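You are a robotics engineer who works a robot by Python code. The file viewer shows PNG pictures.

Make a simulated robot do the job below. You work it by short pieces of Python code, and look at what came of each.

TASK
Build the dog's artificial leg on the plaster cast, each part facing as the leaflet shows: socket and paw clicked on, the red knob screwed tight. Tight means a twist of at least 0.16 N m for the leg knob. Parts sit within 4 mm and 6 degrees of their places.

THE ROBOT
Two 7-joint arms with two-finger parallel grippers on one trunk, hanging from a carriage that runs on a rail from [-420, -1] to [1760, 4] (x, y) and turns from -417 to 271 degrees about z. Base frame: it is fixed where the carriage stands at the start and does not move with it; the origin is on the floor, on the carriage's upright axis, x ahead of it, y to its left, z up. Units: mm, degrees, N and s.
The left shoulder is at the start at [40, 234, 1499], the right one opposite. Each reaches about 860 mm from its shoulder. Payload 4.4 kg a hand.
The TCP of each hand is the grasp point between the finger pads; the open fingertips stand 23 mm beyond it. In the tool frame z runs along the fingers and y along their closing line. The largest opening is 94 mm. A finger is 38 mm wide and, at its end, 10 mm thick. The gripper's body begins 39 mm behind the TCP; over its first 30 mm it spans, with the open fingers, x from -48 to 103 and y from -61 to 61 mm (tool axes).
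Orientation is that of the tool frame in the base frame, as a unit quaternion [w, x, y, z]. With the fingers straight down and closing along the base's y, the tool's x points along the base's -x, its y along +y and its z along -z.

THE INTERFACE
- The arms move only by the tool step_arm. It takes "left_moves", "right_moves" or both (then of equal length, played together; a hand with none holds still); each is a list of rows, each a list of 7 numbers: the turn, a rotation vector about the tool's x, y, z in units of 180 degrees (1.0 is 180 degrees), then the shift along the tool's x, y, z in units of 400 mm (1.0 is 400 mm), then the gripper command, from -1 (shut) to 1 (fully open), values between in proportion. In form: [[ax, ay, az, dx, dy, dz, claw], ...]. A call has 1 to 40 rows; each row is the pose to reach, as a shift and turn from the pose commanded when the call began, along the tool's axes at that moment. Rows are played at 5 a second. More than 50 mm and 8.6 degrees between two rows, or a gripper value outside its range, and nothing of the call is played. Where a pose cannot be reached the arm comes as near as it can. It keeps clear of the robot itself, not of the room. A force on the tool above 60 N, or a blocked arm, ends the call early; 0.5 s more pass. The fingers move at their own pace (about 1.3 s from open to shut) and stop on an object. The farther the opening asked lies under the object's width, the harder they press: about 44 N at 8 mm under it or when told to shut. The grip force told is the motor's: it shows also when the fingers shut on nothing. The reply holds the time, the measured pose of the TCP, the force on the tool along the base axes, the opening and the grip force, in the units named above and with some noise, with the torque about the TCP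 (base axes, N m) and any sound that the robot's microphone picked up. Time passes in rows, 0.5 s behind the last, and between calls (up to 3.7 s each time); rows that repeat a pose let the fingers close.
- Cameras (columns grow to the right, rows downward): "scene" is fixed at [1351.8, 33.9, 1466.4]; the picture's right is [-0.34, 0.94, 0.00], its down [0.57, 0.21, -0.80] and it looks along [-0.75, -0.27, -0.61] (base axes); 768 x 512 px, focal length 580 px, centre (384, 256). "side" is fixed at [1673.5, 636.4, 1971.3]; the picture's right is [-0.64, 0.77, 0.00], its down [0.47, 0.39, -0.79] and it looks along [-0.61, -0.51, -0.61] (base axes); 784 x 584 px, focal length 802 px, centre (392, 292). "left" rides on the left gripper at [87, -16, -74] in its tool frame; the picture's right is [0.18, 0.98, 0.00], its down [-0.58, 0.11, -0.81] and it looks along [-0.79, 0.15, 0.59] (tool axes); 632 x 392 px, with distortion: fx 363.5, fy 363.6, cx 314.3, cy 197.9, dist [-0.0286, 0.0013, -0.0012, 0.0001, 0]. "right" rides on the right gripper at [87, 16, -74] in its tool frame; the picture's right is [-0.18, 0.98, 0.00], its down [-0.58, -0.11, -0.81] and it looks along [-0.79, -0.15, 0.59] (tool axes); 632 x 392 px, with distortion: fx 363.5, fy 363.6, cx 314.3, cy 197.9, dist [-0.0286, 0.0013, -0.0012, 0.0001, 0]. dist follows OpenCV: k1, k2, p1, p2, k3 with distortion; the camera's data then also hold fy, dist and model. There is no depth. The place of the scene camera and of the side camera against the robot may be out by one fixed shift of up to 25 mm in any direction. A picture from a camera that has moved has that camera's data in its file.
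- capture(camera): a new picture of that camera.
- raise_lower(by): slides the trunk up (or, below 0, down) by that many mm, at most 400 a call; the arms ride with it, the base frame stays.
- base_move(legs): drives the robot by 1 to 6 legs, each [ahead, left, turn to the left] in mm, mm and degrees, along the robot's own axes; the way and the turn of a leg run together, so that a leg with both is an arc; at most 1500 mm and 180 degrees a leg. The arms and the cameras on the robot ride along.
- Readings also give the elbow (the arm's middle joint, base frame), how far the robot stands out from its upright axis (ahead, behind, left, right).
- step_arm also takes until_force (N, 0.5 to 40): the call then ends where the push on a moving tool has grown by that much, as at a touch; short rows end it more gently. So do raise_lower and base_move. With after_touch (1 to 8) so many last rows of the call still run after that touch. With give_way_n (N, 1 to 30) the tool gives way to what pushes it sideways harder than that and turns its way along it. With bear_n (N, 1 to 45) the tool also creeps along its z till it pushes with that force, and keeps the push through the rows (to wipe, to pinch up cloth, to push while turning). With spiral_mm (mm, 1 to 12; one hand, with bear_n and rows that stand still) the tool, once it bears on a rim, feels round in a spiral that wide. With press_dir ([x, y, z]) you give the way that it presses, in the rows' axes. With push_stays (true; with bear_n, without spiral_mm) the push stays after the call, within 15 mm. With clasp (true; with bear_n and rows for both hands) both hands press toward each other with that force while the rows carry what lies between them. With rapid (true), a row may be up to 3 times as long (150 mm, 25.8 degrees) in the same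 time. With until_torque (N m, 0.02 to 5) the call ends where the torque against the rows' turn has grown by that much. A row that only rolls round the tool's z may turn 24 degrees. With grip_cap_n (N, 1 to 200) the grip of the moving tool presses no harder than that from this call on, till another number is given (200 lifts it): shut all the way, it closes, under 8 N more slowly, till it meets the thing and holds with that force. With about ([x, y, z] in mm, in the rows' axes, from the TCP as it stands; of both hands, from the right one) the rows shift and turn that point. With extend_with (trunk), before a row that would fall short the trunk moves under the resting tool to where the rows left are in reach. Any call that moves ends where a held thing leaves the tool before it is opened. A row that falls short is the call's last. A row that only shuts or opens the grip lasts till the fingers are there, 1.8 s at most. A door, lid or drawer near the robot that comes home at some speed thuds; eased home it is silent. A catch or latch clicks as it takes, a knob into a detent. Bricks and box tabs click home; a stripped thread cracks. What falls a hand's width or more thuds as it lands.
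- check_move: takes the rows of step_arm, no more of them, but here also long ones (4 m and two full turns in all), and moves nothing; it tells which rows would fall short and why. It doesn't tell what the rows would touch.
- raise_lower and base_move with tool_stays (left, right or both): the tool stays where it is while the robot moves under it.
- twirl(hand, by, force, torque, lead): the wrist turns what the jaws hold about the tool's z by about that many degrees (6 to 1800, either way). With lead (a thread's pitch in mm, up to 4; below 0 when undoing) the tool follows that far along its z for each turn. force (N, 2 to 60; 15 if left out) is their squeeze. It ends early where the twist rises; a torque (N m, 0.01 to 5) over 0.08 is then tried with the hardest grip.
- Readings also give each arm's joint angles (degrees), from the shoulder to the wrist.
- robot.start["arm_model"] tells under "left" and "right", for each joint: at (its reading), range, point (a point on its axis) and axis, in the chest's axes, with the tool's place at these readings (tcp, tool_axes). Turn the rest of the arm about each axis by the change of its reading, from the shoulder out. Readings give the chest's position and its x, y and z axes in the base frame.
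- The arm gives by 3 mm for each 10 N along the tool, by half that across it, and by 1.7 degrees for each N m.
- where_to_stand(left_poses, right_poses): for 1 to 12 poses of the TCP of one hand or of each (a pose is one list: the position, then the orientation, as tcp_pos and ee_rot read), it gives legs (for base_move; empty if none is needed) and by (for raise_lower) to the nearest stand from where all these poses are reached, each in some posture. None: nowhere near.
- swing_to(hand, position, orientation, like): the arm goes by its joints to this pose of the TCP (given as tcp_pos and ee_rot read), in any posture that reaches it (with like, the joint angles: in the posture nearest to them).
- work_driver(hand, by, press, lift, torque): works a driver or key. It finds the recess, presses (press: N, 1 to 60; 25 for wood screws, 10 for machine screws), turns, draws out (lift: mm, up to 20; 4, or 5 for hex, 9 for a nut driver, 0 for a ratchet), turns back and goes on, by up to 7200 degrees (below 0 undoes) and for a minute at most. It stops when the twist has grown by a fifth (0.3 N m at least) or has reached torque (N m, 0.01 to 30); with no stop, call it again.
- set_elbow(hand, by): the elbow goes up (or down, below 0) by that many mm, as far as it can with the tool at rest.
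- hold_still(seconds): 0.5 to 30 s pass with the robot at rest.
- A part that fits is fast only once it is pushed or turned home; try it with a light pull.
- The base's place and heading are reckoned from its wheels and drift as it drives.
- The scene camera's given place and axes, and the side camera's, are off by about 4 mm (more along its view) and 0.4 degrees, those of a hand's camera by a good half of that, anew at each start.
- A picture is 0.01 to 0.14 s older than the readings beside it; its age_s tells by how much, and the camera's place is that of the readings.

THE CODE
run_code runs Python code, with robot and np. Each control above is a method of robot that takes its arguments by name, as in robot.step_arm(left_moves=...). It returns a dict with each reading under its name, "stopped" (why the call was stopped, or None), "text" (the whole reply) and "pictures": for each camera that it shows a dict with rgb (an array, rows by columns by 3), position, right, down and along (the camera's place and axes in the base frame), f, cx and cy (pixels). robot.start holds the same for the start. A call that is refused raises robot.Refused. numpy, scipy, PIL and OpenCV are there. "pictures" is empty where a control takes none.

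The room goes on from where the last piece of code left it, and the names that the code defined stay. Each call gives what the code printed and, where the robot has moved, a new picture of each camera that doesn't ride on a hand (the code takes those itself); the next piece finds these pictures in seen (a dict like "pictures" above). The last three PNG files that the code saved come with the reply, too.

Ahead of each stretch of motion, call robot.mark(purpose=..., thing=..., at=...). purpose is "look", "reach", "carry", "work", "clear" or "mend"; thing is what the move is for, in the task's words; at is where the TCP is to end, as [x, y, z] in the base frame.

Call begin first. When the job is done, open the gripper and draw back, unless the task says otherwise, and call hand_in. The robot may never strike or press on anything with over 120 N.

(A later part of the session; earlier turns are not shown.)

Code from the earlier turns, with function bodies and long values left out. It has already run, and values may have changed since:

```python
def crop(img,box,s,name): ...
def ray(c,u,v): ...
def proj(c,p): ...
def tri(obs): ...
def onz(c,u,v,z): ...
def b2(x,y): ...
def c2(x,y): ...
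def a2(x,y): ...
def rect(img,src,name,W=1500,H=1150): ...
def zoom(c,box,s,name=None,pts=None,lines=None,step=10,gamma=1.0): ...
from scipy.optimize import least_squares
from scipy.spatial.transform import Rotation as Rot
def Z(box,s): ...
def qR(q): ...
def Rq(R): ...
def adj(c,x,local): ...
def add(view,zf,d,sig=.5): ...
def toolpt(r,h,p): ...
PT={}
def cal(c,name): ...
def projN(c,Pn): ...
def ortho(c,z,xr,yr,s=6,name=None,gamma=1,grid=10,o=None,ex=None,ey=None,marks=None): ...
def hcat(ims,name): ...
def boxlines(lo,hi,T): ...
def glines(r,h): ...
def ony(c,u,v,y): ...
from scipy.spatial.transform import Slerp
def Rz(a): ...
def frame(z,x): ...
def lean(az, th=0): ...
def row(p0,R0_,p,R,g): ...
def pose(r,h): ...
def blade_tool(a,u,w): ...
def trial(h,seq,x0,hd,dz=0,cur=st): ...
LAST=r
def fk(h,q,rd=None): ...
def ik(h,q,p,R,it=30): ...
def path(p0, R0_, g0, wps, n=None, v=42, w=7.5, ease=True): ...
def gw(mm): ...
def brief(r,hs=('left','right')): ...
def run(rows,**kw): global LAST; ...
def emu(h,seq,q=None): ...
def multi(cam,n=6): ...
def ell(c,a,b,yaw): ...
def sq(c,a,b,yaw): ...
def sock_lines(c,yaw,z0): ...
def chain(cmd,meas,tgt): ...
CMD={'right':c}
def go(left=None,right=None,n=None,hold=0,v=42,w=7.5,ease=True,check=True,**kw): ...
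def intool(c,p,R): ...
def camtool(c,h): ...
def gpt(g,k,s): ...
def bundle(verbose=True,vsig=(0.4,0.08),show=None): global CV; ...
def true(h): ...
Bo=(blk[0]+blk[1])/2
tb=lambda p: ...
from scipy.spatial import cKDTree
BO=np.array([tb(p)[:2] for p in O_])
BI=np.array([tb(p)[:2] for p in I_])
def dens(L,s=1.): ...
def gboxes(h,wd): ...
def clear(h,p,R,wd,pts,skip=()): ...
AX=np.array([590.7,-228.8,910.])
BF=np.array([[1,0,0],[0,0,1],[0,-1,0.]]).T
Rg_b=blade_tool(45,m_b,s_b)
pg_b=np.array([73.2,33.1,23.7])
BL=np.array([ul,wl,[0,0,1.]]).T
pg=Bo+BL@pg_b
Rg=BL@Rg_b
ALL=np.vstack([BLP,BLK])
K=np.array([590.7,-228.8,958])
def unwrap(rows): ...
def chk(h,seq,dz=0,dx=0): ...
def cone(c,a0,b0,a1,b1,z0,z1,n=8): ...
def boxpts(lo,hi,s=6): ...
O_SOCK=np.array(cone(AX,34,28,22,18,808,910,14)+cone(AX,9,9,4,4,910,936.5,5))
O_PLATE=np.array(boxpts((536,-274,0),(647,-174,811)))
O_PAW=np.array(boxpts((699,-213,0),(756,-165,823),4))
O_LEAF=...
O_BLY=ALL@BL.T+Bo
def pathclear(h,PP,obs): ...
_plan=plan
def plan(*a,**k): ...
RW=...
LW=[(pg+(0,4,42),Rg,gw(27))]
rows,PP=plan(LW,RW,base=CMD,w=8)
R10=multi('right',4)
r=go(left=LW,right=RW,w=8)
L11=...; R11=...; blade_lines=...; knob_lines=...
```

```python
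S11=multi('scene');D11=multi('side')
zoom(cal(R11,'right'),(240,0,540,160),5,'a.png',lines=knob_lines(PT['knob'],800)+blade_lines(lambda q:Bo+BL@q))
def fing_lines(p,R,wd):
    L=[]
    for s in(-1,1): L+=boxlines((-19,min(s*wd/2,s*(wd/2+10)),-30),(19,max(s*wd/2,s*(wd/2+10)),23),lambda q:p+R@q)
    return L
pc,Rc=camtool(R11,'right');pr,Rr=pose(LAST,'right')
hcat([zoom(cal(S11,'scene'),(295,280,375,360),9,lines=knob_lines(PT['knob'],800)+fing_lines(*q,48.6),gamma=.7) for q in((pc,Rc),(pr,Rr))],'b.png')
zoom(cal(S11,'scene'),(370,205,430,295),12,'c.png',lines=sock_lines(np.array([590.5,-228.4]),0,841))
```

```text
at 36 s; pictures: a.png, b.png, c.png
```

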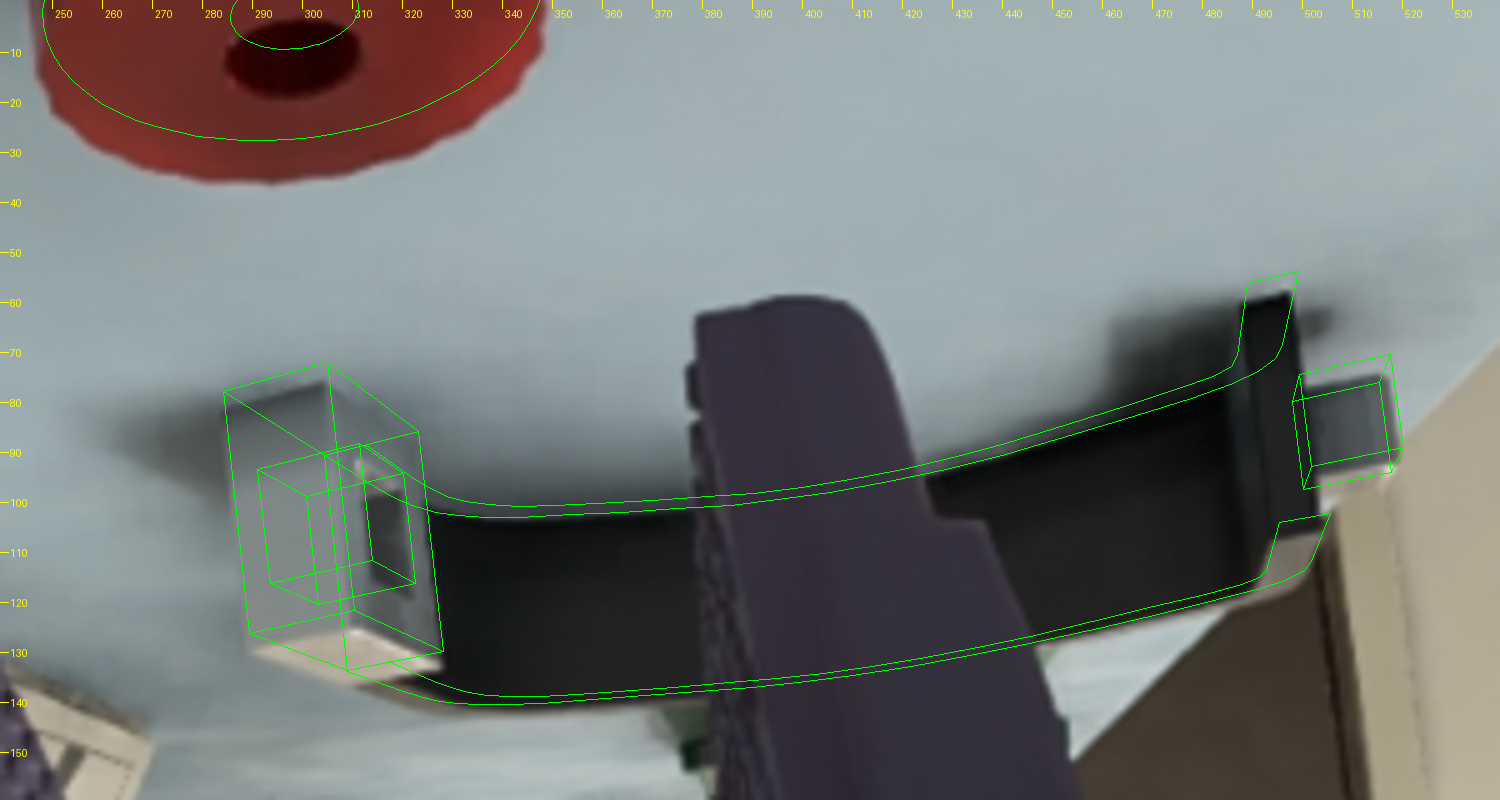

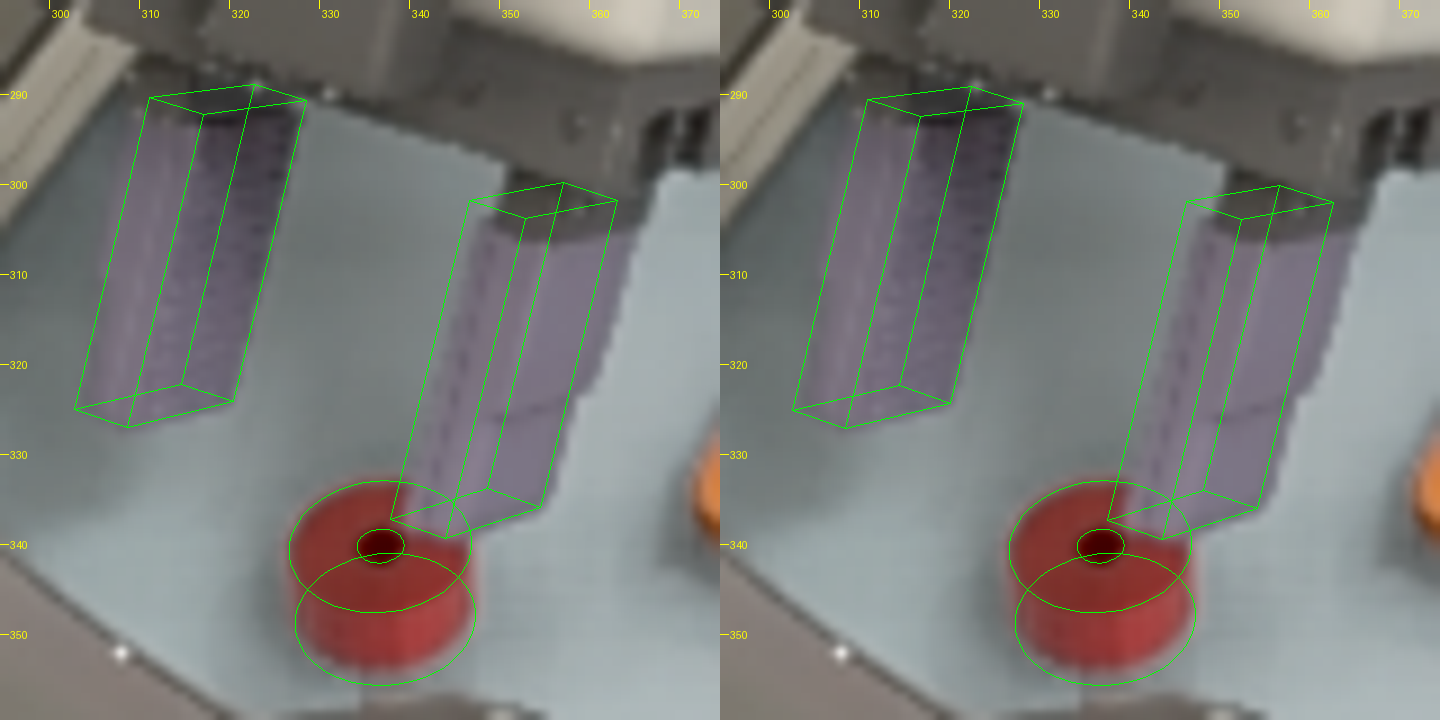

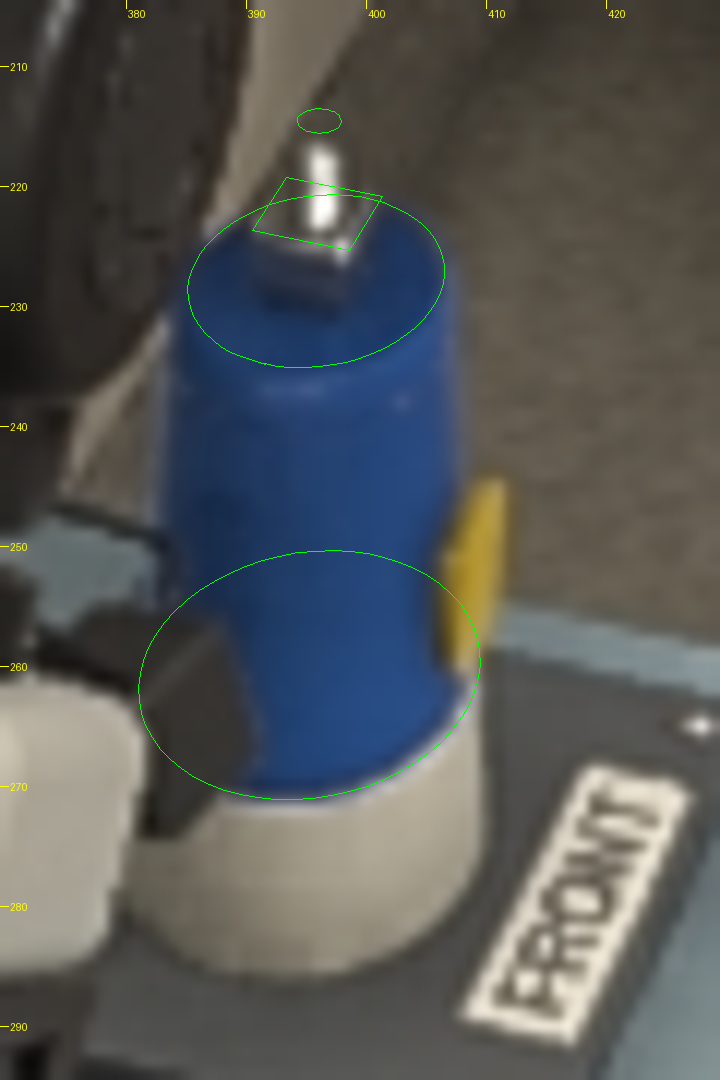

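```python
def locate(c,h,obs,rs=.1,ts=3):
    c0=cal(c,h);Pn=np.array([o[0] for o in obs]);uv=np.array([o[1] for o in obs])
    f=lambda x:np.r_[((projN(adj(c0,x,False),Pn)-uv)/.6).ravel(),x[:3]/ts,x[3:]/rs]
    s=least_squares(f,np.zeros(6));p,R=camtool(c,h)
    print(' shift',s.x[:3],'rot',np.round(s.x[3:],2).tolist(),'res',np.round(s.fun[:-6]*.6,1).tolist(),'TCP',p+s.x[:3],'read',LAST[h+'_tcp_pos'],'cmd',CMD[h][0])
    return p+s.x[:3],adj(c0,s.x,False)
z5=Z((240,0),5);Tl=lambda *q:Bo+BL@np.array(q,float)
pr,cR11=locate(R11,'right',[(PT['knob'],z5(293,59)),(Tl(-15,14,-15),z5(326,380)),(Tl(-15,0,15),z5(250,652)),(Tl(-15,14,15),z5(356,628)),(Tl(15,14,15),z5(443,668)),(Tl(33.8,122.5,-15),z5(1290,291)),(Tl(33.8,122.5,15),z5(1320,535))])
z3=Z((130,0),3)
pl,cL11=locate(L11,'left',[(Tl(-15,0,15),z3(981,3)),(Tl(-15,14,15),z3(1013,95)),(Tl(15,14,15),z3(837,177)),(Tl(15,0,15),z3(802,84))],ts=1.5)
```

```text
shift [-2.   0.9 -1.7] rot [-0.01, -0.03, -0.02] res [0.2, -0.1, 0.2, 0.6, -0.1, -0.3, -0.5, 0.2, -0.2, -0.1, -0.1, 0.3, 0.3, -0.6] TCP [ 780.3 -259.4  868. ] read [780.8, -261.6, 867.6] cmd [ 780.4 -257.   870. ]
 shift [0.5 0.1 0.5] rot [0.0, 0.0, 0.0] res [0.1, -0.1, 0.1, 0.1, -0.1, -0.0, -0.2, 0.1] TCP [ 970.  -245.8  881. ] read [967.6, -245.2, 879.9] cmd [ 965.1 -244.1  880.7]
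at 36 s; pictures: none, as the robot has not moved
```

```python
r=go(left=[((960.8,-246.5,838.6),Rg,gw(22))],right=[((780.5,-255.0,836.5),lean(175,35),gw(44))],n=5)
true('left');true('right')
L12=multi('left');R12=multi('right')
zoom(cal(L12,'left'),(130,0,560,280),3,'a.png',lines=blade_lines(lambda q:Bo+BL@q),gamma=.7)
zoom(cal(R12,'right'),(190,30,450,230),5,'b.png',lines=knob_lines(PT['knob'],800)+blade_lines(lambda q:Bo+BL@q),gamma=.7)
```

```text
t 37.5 stopped: None
left [963.0, -248.0, 838.1] z [-0.284, -0.649, -0.706] x [-0.284, -0.646, 0.709] F [0.1, -0.2, 0.4] T [0.01, 0.02, -0.03] w 21.5 g 0.1 q [30.2, 46.8, -122.6, 81.8, -61.9, -47.0, -39.9] elb [1136.6, -167.9, 1251.5]
right [777.6, -255.2, 834.3] z [0.568, -0.049, -0.822] x [-0.819, 0.07, -0.57] F [0.1, 0.2, 0.6] T [0.02, 0.03, 0.0] w 44.4 g 0.1 q [27.7, 2.1, -102.1, 61.4, 32.4, -22.9, -0.7] elb [429.4, -209.4, 1166.4]
  > left joints allow a turn about the tool's z of: [140.0, -230.0]
  > right joints allow a turn about the tool's z of: [160.0, -260.0]
  n 5 err [ 2.2 -1.5 -0.5] [-0.12, 0.02, -0.13]
  n 5 err [-2.9 -0.2 -2.2] [0.0, 0.27, 0.07]
  true left [ 964.6 -247.3  839.2] cmd [ 960.8 -246.5  838.6] rot err [-0.01, 0.0, -0.04]
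  true right [ 781.  -255.8  836. ] cmd [ 780.5 -255.   836.5] rot err [-0.09, 0.28, -0.02]
at 37 s; pictures: scene, side, a.png, b.png
```

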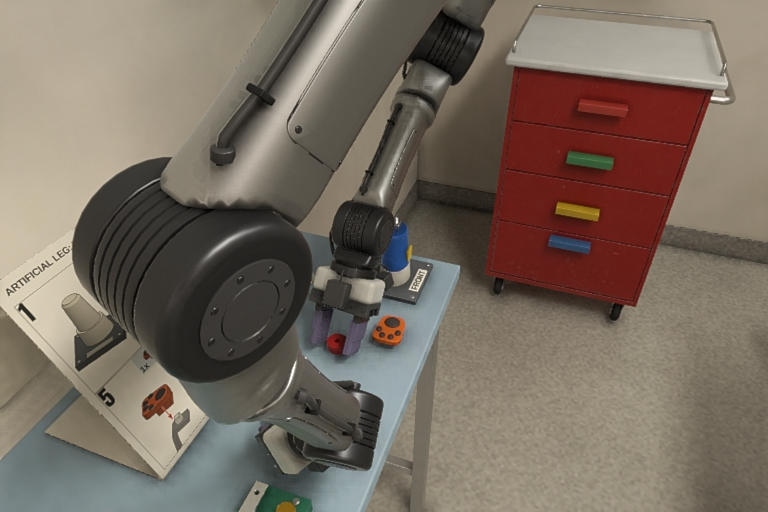

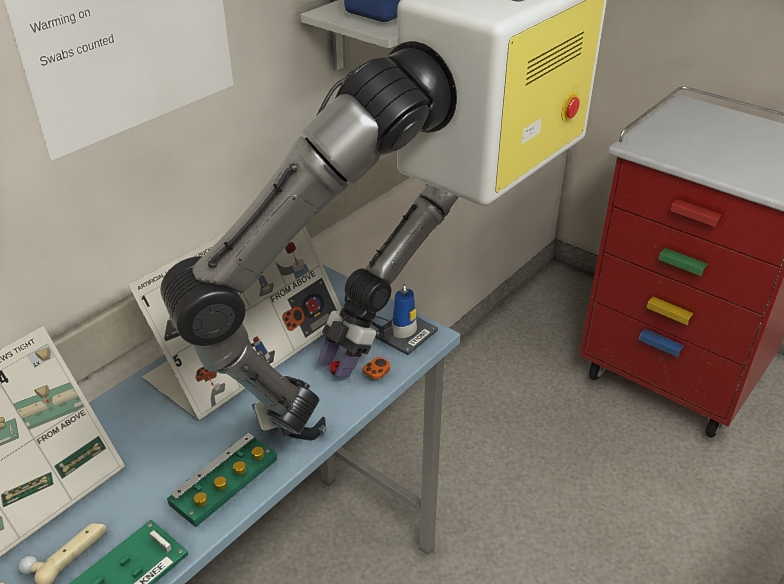

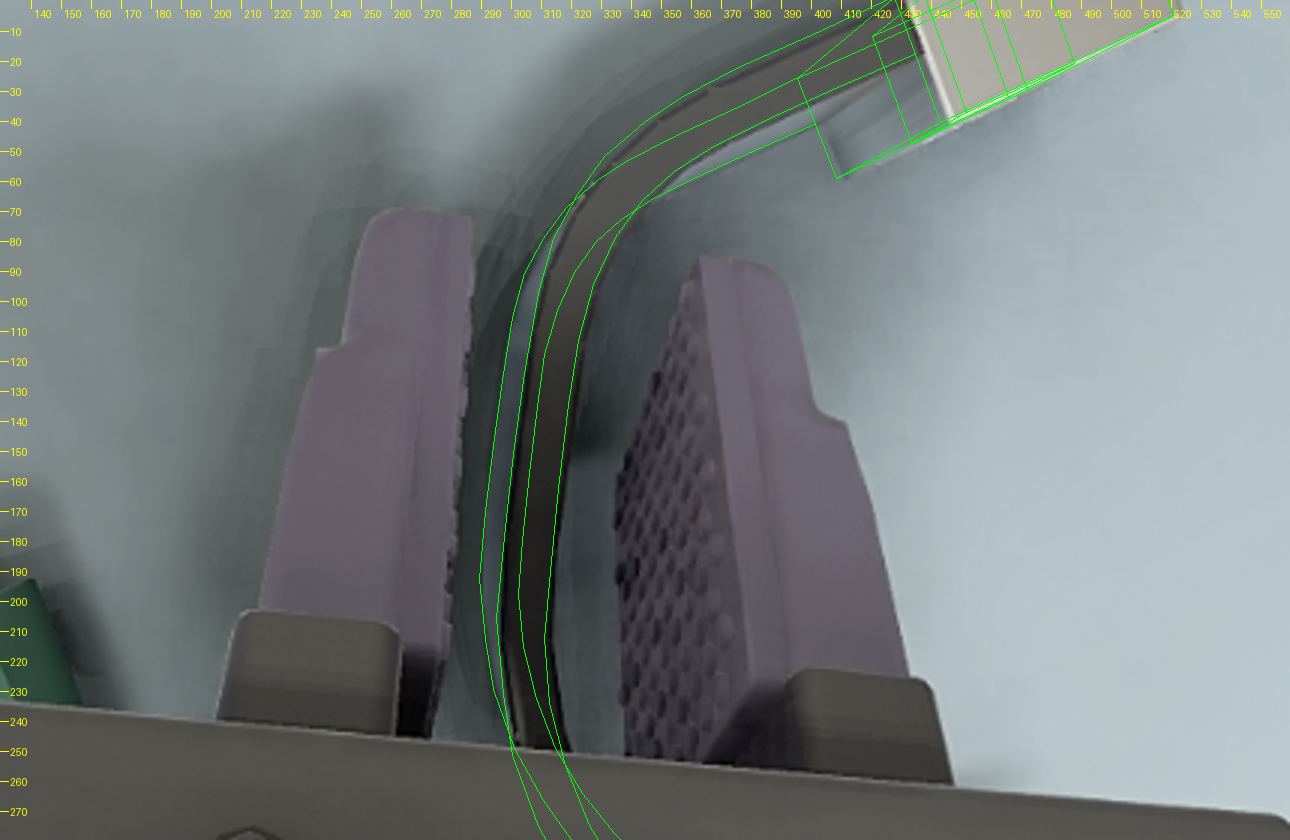

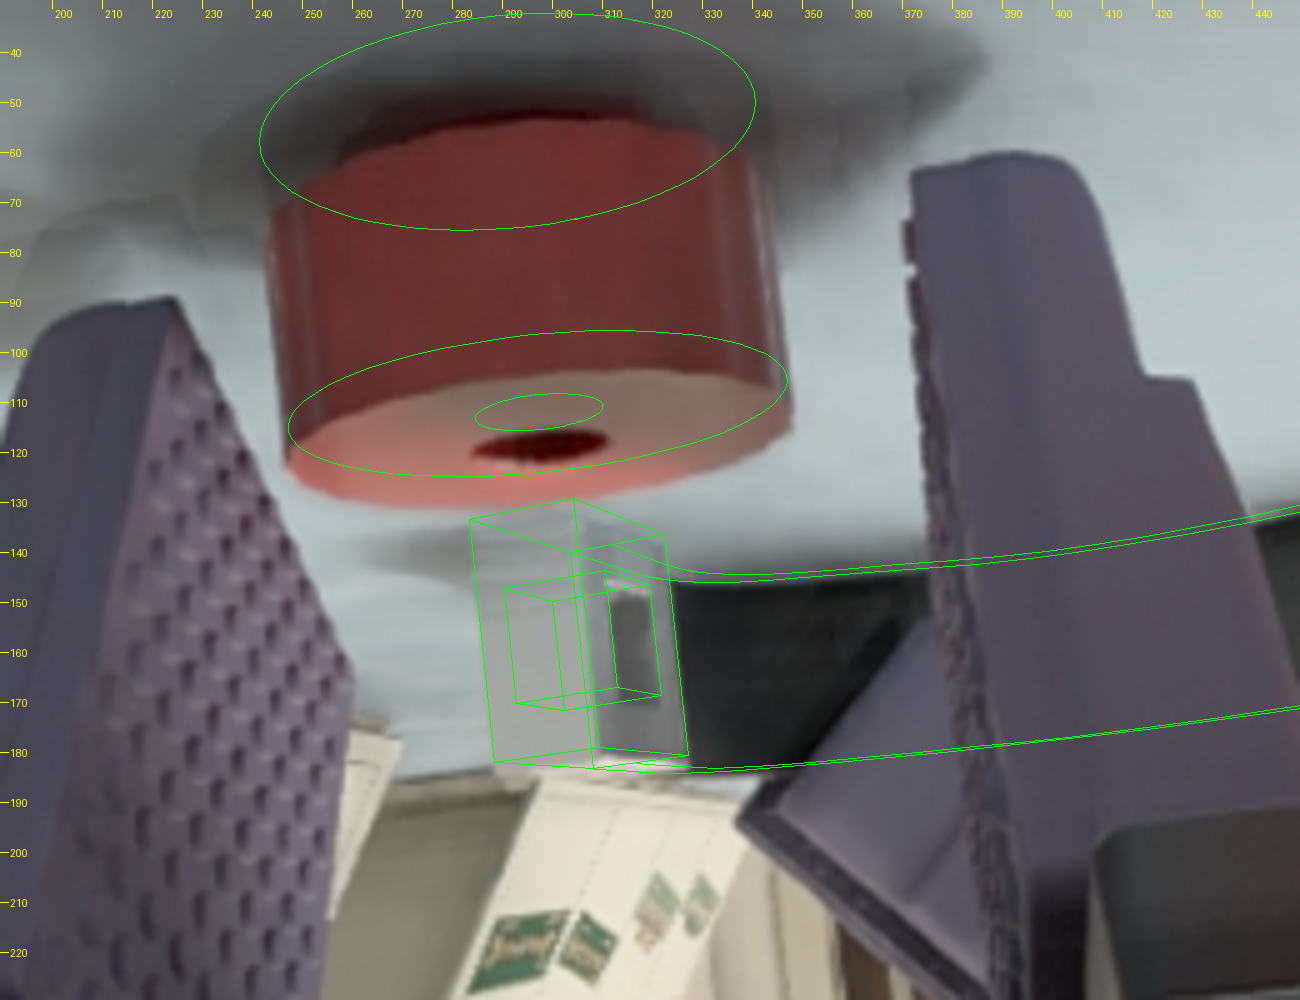

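```python
r=go(left=[((960.9,-246.7,838.4),Rg,-1)],right=[((780.8,-256.0,835.7),lean(175,35),-1)],n=1,hold=5)
true('left');true('right')
L13=multi('left');R13=multi('right')
zoom(cal(L13,'left'),(130,0,560,280),3,'a.png',lines=blade_lines(lambda q:Bo+BL@q),gamma=.7)
zoom(cal(R13,'right'),(190,30,540,230),4,'b.png',lines=knob_lines(PT['knob'],800)+blade_lines(lambda q:Bo+BL@q),gamma=.7)
```

```text
t 38.7 stopped: None
left [962.9, -248.3, 836.8] z [-0.284, -0.649, -0.706] x [-0.284, -0.646, 0.709] F [0.2, -0.1, -0.2] T [-0.02, -0.01, 0.02] w 7.2 g 44.1 q [30.2, 46.7, -122.6, 81.5, -61.9, -47.0, -39.9] elb [1137.1, -165.0, 1256.9]
right [779.1, -256.2, 833.8] z [0.567, -0.05, -0.822] x [-0.819, 0.072, -0.57] F [0.3, 0.0, -0.3] T [0.0, 0.03, 0.0] w 30.8 g 44.0 q [27.8, 1.8, -102.3, 61.0, 32.9, -22.6, -0.9] elb [430.2, -206.0, 1164.0]
  > left_mean force: [-0.1, -0.01, -0.06]
  > right_mean force: [0.07, -0.12, 0.23]
  > left joints allow a turn about the tool's z of: [140.0, -230.0]
  > right joints allow a turn about the tool's z of: [160.0, -260.0]
  n 1 err [ 2.  -1.6 -1.6] [-0.12, 0.02, -0.13]
  n 1 err [-1.7 -0.2 -1.9] [0.04, 0.27, -0.04]
  true left [ 963.8 -248.8  838. ] cmd [ 960.9 -246.7  838.4] rot err [-0.12, 0.01, 0.06]
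  true right [ 781.  -257.2  835.9] cmd [ 780.8 -256.   835.7] rot err [-0.08, 0.37, 0.05]
at 39 s; pictures: scene, side, a.png, b.png
```

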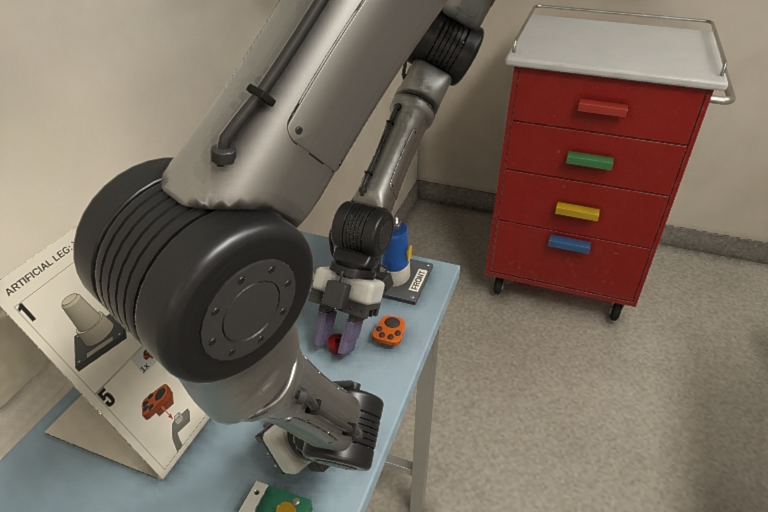

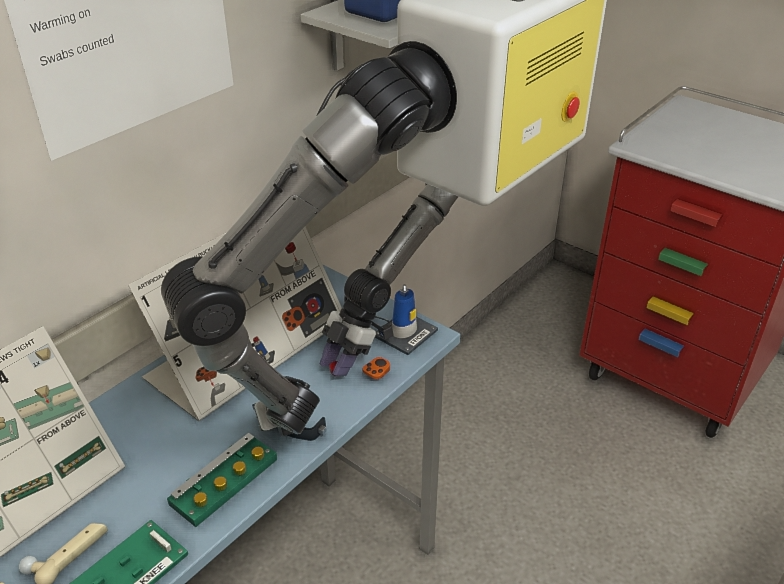

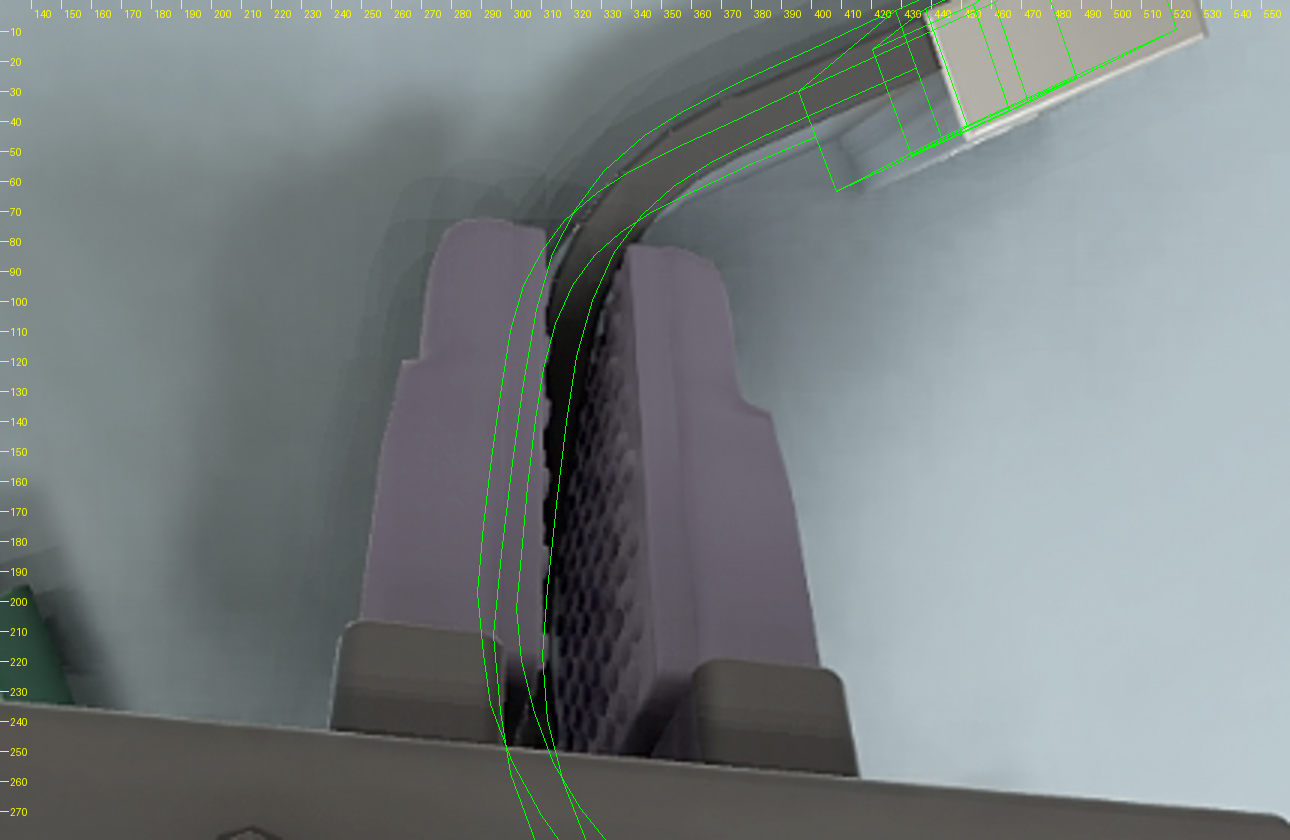

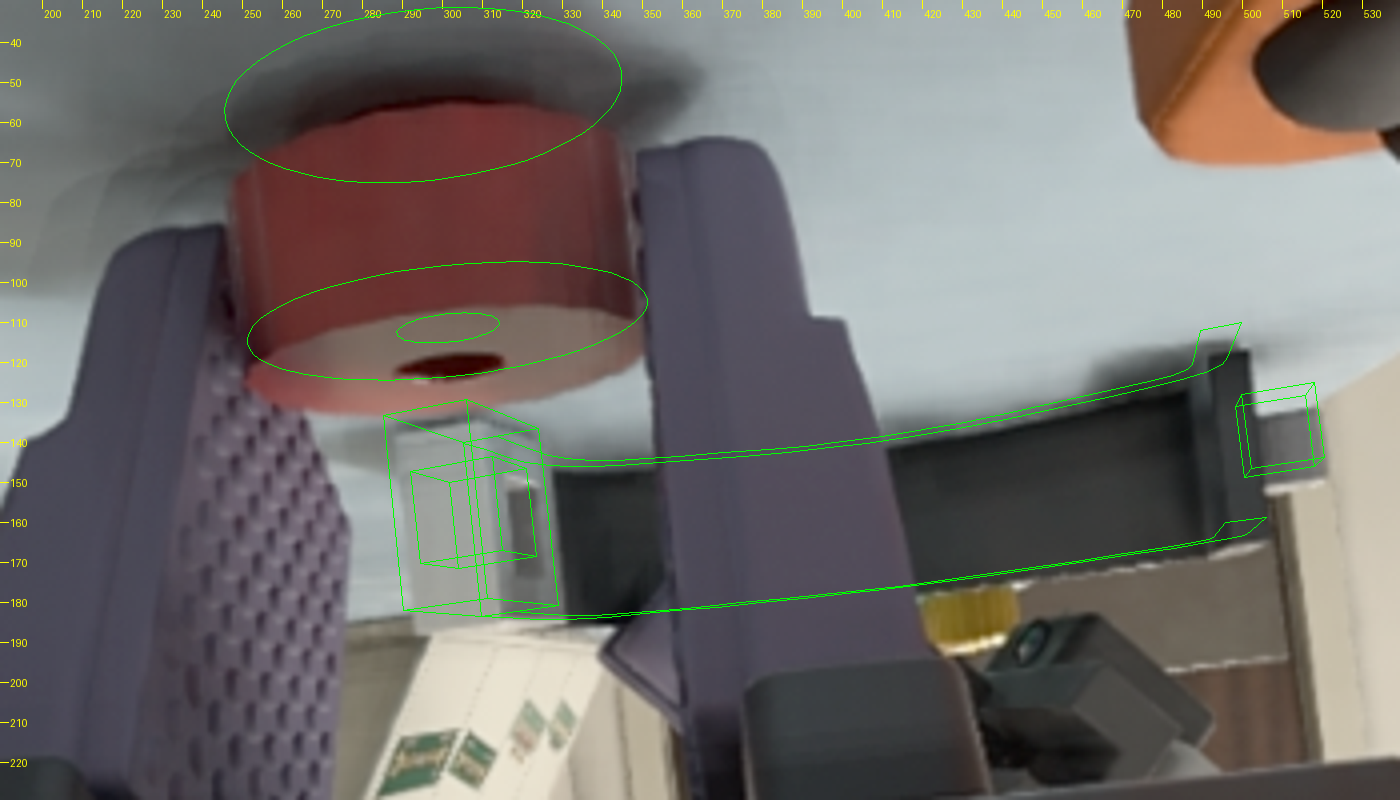

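```python
AX=np.array([590.5,-228.4,910.])
# blade in the left tool frame, first guess
Rtb=Rg_b.T;ptb=-Rg_b.T@pg_b+np.array([0,1.5,0])
def place(o,Rb): R=Rb@Rtb.T; return o-R@ptb,R
pf,Rf=place(AX,BF)
sl=Slerp([0,1],Rot.from_matrix([Rg,Rf]));print(np.degrees(Rot.from_matrix(Rg.T@Rf).magnitude()))
LW=[((958,-246,885),Rg,-1),((915,-246,965),sl(.25).as_matrix(),-1),((790,-250,1005),sl(.75).as_matrix(),-1),(pf+(0,0,42),Rf,-1)]
RW=[((779,-255,895),lean(175,35),-1),((735,-245,975),lean(177,35),-1),((600,-229,992),lean(180,35),-1),((535,-229,975),lean(180,35),-1),((517,-229,938),lean(180,35),-1)]
rows,PP=plan(LW,RW,base=CMD,v=32,w=6)
def pathclear(h,PP,obs,wd=None):
    for name,pts in obs.items():
        res=[clear(h,p,R,wd or (g+1)*47,pts) for p,R,g in PP];i=int(np.argmin([a[0] for a in res]));print('  ',h,name,res[i],'row',i,'of',len(PP))
pathclear('right',PP['right'],{'sock':O_SOCK,'paw':O_PAW,'leaf':O_LEAF},31);pathclear('left',PP['left'],{'sock':O_SOCK,'leaf':O_LEAF},7)
print('final left vs leaf',clear('left',pf,Rf,30,O_LEAF))
tS=cKDTree(np.vstack([O_SOCK,O_LEAF]))
out=[]
for (pl,Rl,_),(pr,Rr,_) in zip(PP['left'],PP['right']):
    B=(ALL@Rtb.T+ptb)@Rl.T+pl;out.append((round(B[:,2].min()),round(tS.query(B)[0].min()),round(clear('right',pr,Rr,31,B)[0]),round(tS.query(pr+Rr@(19,0,27))[0]-16)))
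print(out);print(robot.check_move(**rows)['text'])
emu('right',[a[:2] for a in RW]);emu('left',[a[:2] for a in LW])
```

```text
90.34880512875239
   right sock (24.9, 'cam') row 0 of 19
   right paw (21.0, 'f+') row 0 of 19
   right leaf (82.0, 'f-') row 0 of 19
   left sock (54.6, 'f+') row 18 of 19
   left leaf (50.5, 'cam') row 18 of 19
final left vs leaf (30.9, 'cam')
[(813, 77, 67, 94), (838, 85, 66, 98), (861, 99, 62, 107), (882, 113, 54, 118), (900, 126, 49, 131), (913, 136, 48, 129), (920, 144, 50, 117), (927, 150, 52, 103), (933, 154, 57, 86), (940, 159, 64, 68), (945, 152, 72, 50), (950, 136, 80, 29), (955, 119, 84, 11), (958, 102, 87, 6), (960, 82, 87, 14), (959, 60, 80, 29), (956, 31, 61, 31), (954, 18, 43, 33), (952, 16, 37, 35)]
every row is in reach
(779, -255, 895) [ 29.   8. -98.  78.  28. -34.   3.] elbow [ 393. -216. 1169.]
(735, -245, 975) [ 32.  18. -96. 101.  28. -46.   5.] elbow [ 325. -229. 1188.]
(600, -229, 992) [ 35.  39. -99. 115.  31. -39.  -1.] elbow [ 202. -209. 1240.]
(535, -229, 975) [  36.   47. -102.  114.   34.  -30.   -8.] elbow [ 160. -193. 1269.]
(517, -229, 938) [  35.   46. -104.  107.   36.  -24.  -11.] elbow [ 163. -190. 1264.]
(958, -246, 885) [  32.   54. -120.   94.  -58.  -47.  -50.] elbow [1166. -158. 1283.]
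(915, -246, 965) [  50.   60. -126.  116.  -13.  -35.  -81.] elbow [1190. -192. 1348.]
(790, -250, 1005) [  77.   29. -146.  110.   98.  -19. -136.] elbow [1047. -362. 1397.]
[ 665.  -252.1  984.3] [  57.   19. -118.   87.  122.  -50. -151.] elbow [ 978. -335. 1287.]
at 39 s; pictures: scene, side
```

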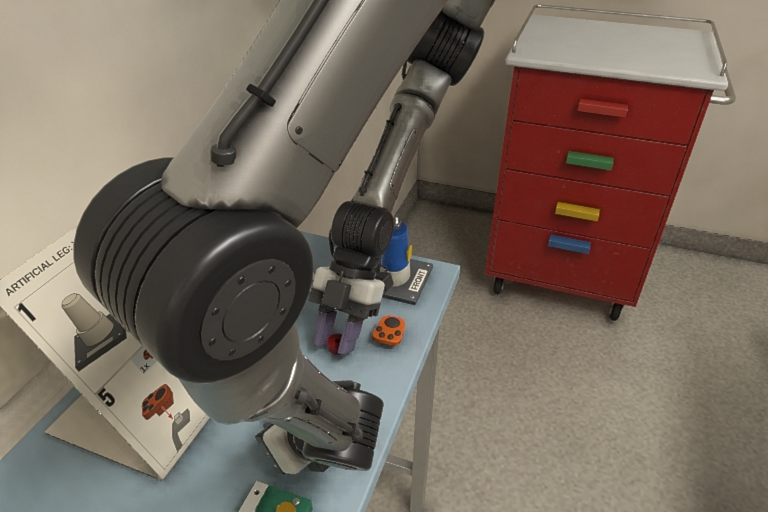

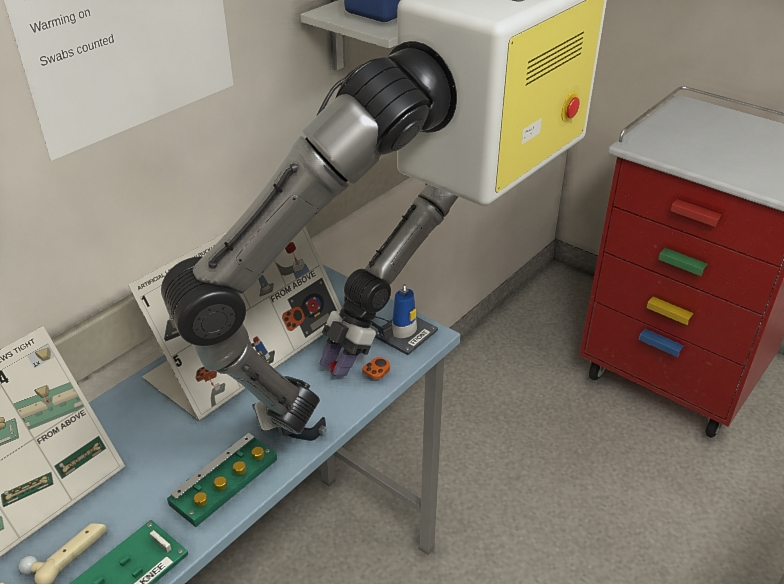

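```python
robot.mark(purpose='carry',thing='blade (red knob held ready)',at=[float(a) for a in pf])
RW=[((779,-255,895),lean(175,35),-1),((735,-245,975),lean(177,35),-1),((595,-229,995),lean(180,35),-1),((533,-229,978),lean(180,35),-1),((517,-229,938),lean(180,35),-1)]
r=go(left=LW,right=RW,n=23,hold=1)
if r:
    true('left');true('right')
    L14=multi('left');R14=multi('right');S14=multi('scene');D14=multi('side')
    pc,Rc=camtool(L14,'left');Tb=lambda q:pc+Rc@(ptb+Rtb@q)
    zoom(cal(L14,'left'),(200,0,632,280),3,'a.png',lines=blade_lines(Tb)+sock_lines(AX,0,841),gamma=.7)
    zoom(cal(R14,'right'),(200,40,420,260),5,'b.png',lines=blade_lines(Tb)+sock_lines(AX,0,841),gamma=.7)
    hcat([zoom(cal(S14,'scene'),(345,135,435,250),8,lines=blade_lines(Tb)+sock_lines(AX,0,841),gamma=.7),zoom(cal(D14,'side'),(350,210,440,325),8,lines=blade_lines(Tb)+sock_lines(AX,0,841),gamma=.7)],'c.png')
```

```text
t 43.9 stopped: None
left [666.9, -250.4, 982.4] z [-0.384, 0.703, -0.598] x [-0.379, -0.711, -0.592] F [-0.6, -0.3, -1.3] T [-0.01, 0.01, -0.03] w 7.1 g 43.8 q [52.2, 21.6, -112.1, 86.9, 115.8, -53.6, -148.7] elb [991.6, -318.4, 1272.3]
right [516.1, -230.3, 937.0] z [0.571, -0.003, -0.821] x [-0.821, 0.001, -0.571] F [0.2, 0.2, 0.0] T [-0.01, 0.05, 0.02] w 30.8 g 44.0 q [38.3, 45.1, -109.1, 106.1, 32.3, -22.3, -5.3] elb [169.7, -201.8, 1269.4]
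  > left joints allow a turn about the tool's z of: [20.0, -350.0]
  > right joints allow a turn about the tool's z of: [270.0, -250.0]
  n 23 err [ 1.9  1.7 -1.9] [-0.25, 0.18, 0.18]
  n 23 err [-0.9 -1.3 -1. ] [-0.07, 0.2, -0.14]
  true left [ 667.5 -250.2  983.9] cmd [ 665.  -252.1  984.3] rot err [-0.34, 0.27, 0.26]
  true right [ 517.8 -231.1  937.4] cmd [ 517. -229.  938.] rot err [-0.1, 0.31, -0.02]
at 44 s; pictures: scene, side, a.png, b.png, c.png
```

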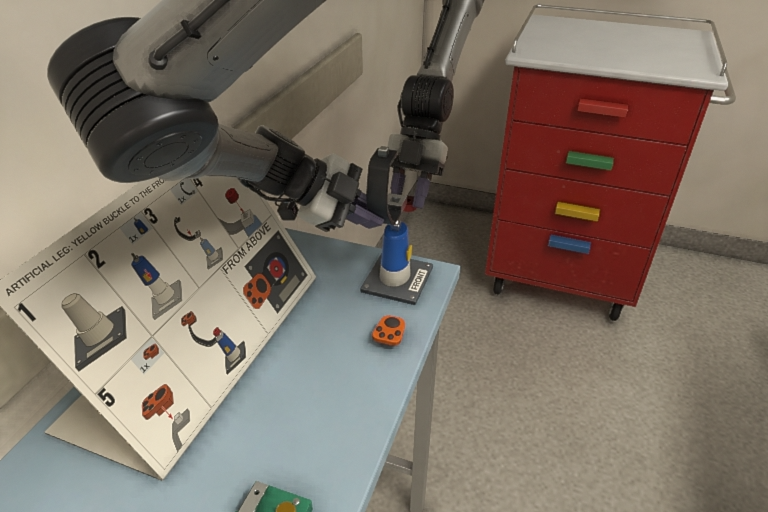

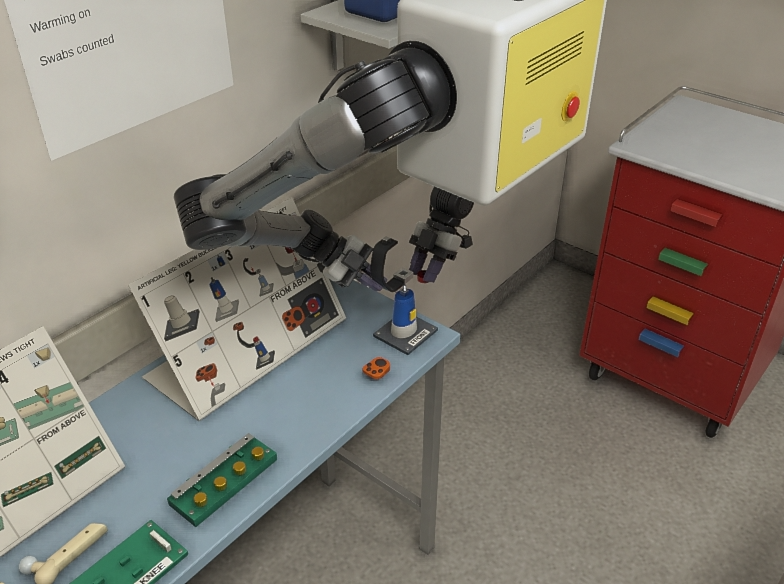

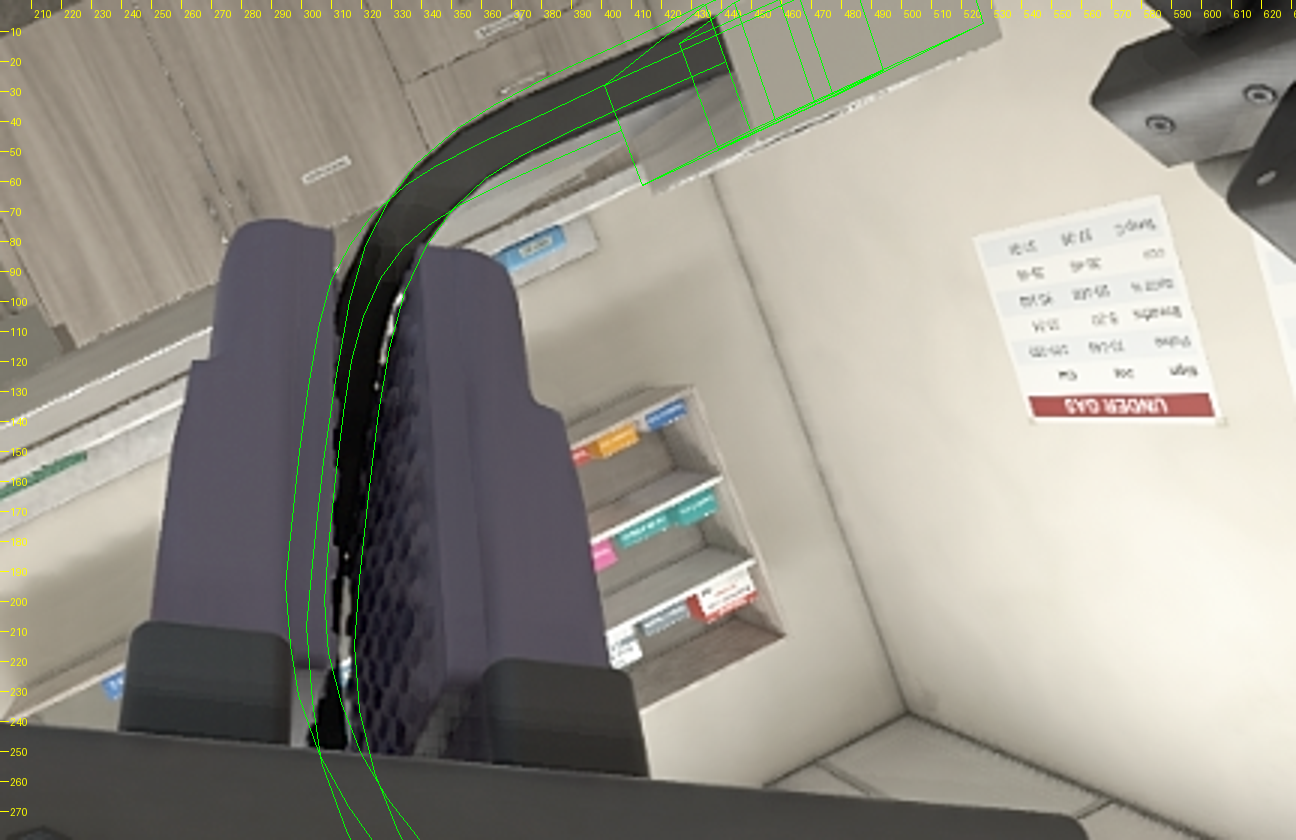

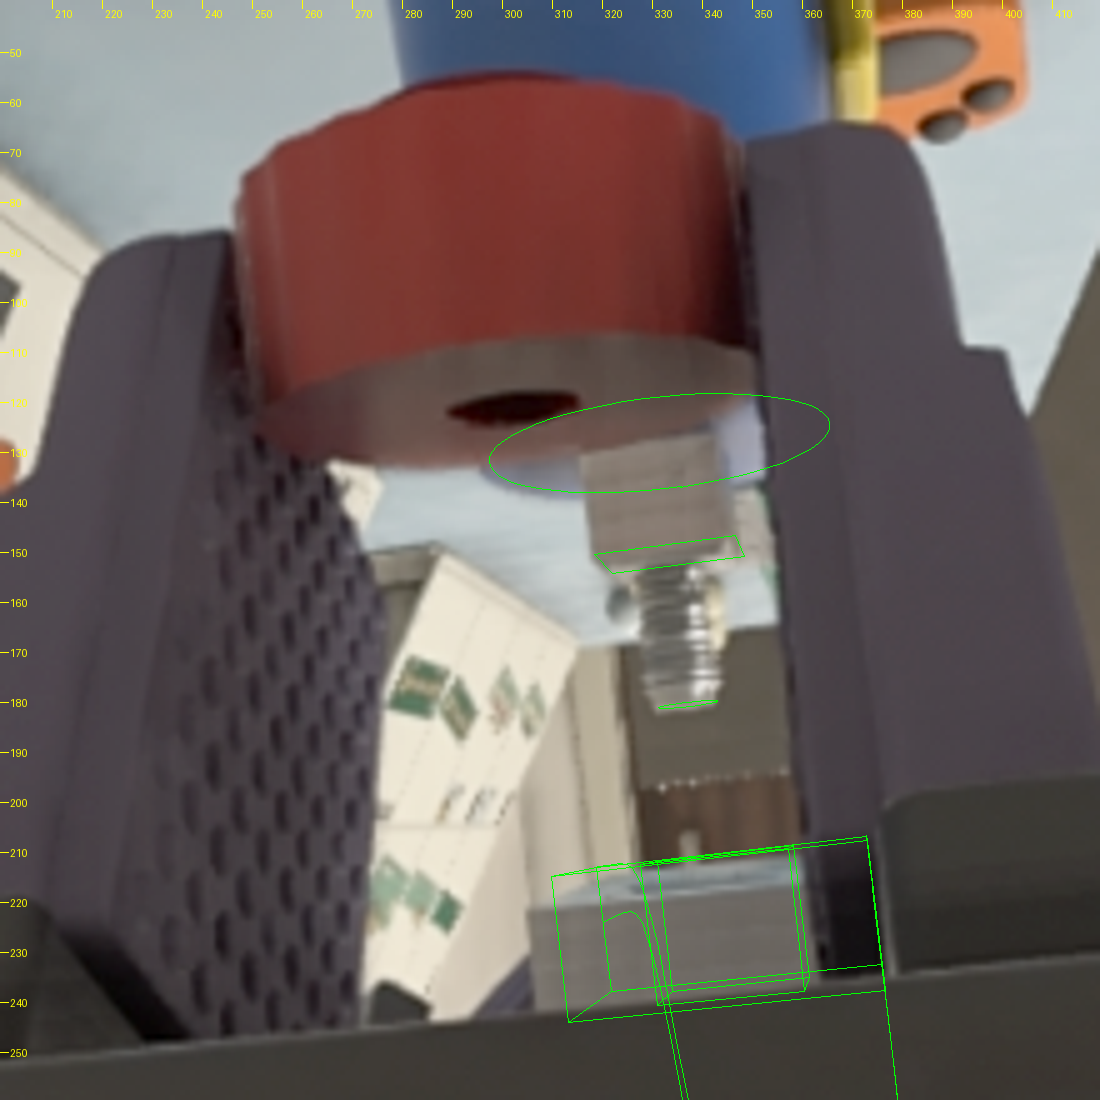

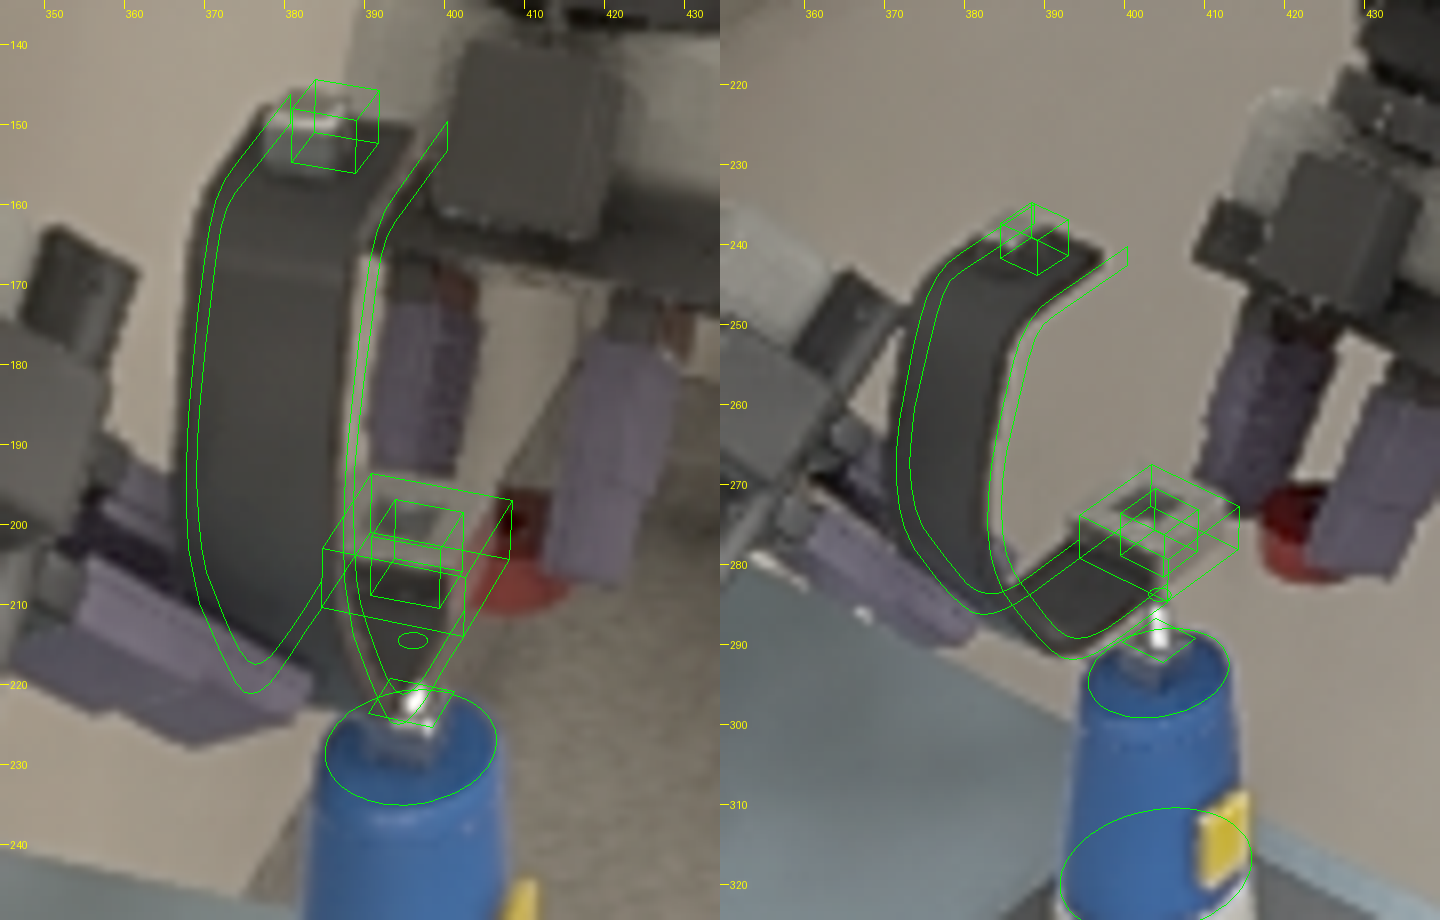

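```python
zoom(L14,(300,0,550,130),6,'a.png',gamma=.7)
zoom(R14,(285,115,385,255),9,'b.png',gamma=.7)
hcat([zoom(S14,(360,138,415,235),13,gamma=.6),zoom(D14,(365,228,420,305),13,gamma=.6)],'c.png')
```

```text
at 44 s; pictures: a.png, b.png, c.png
```

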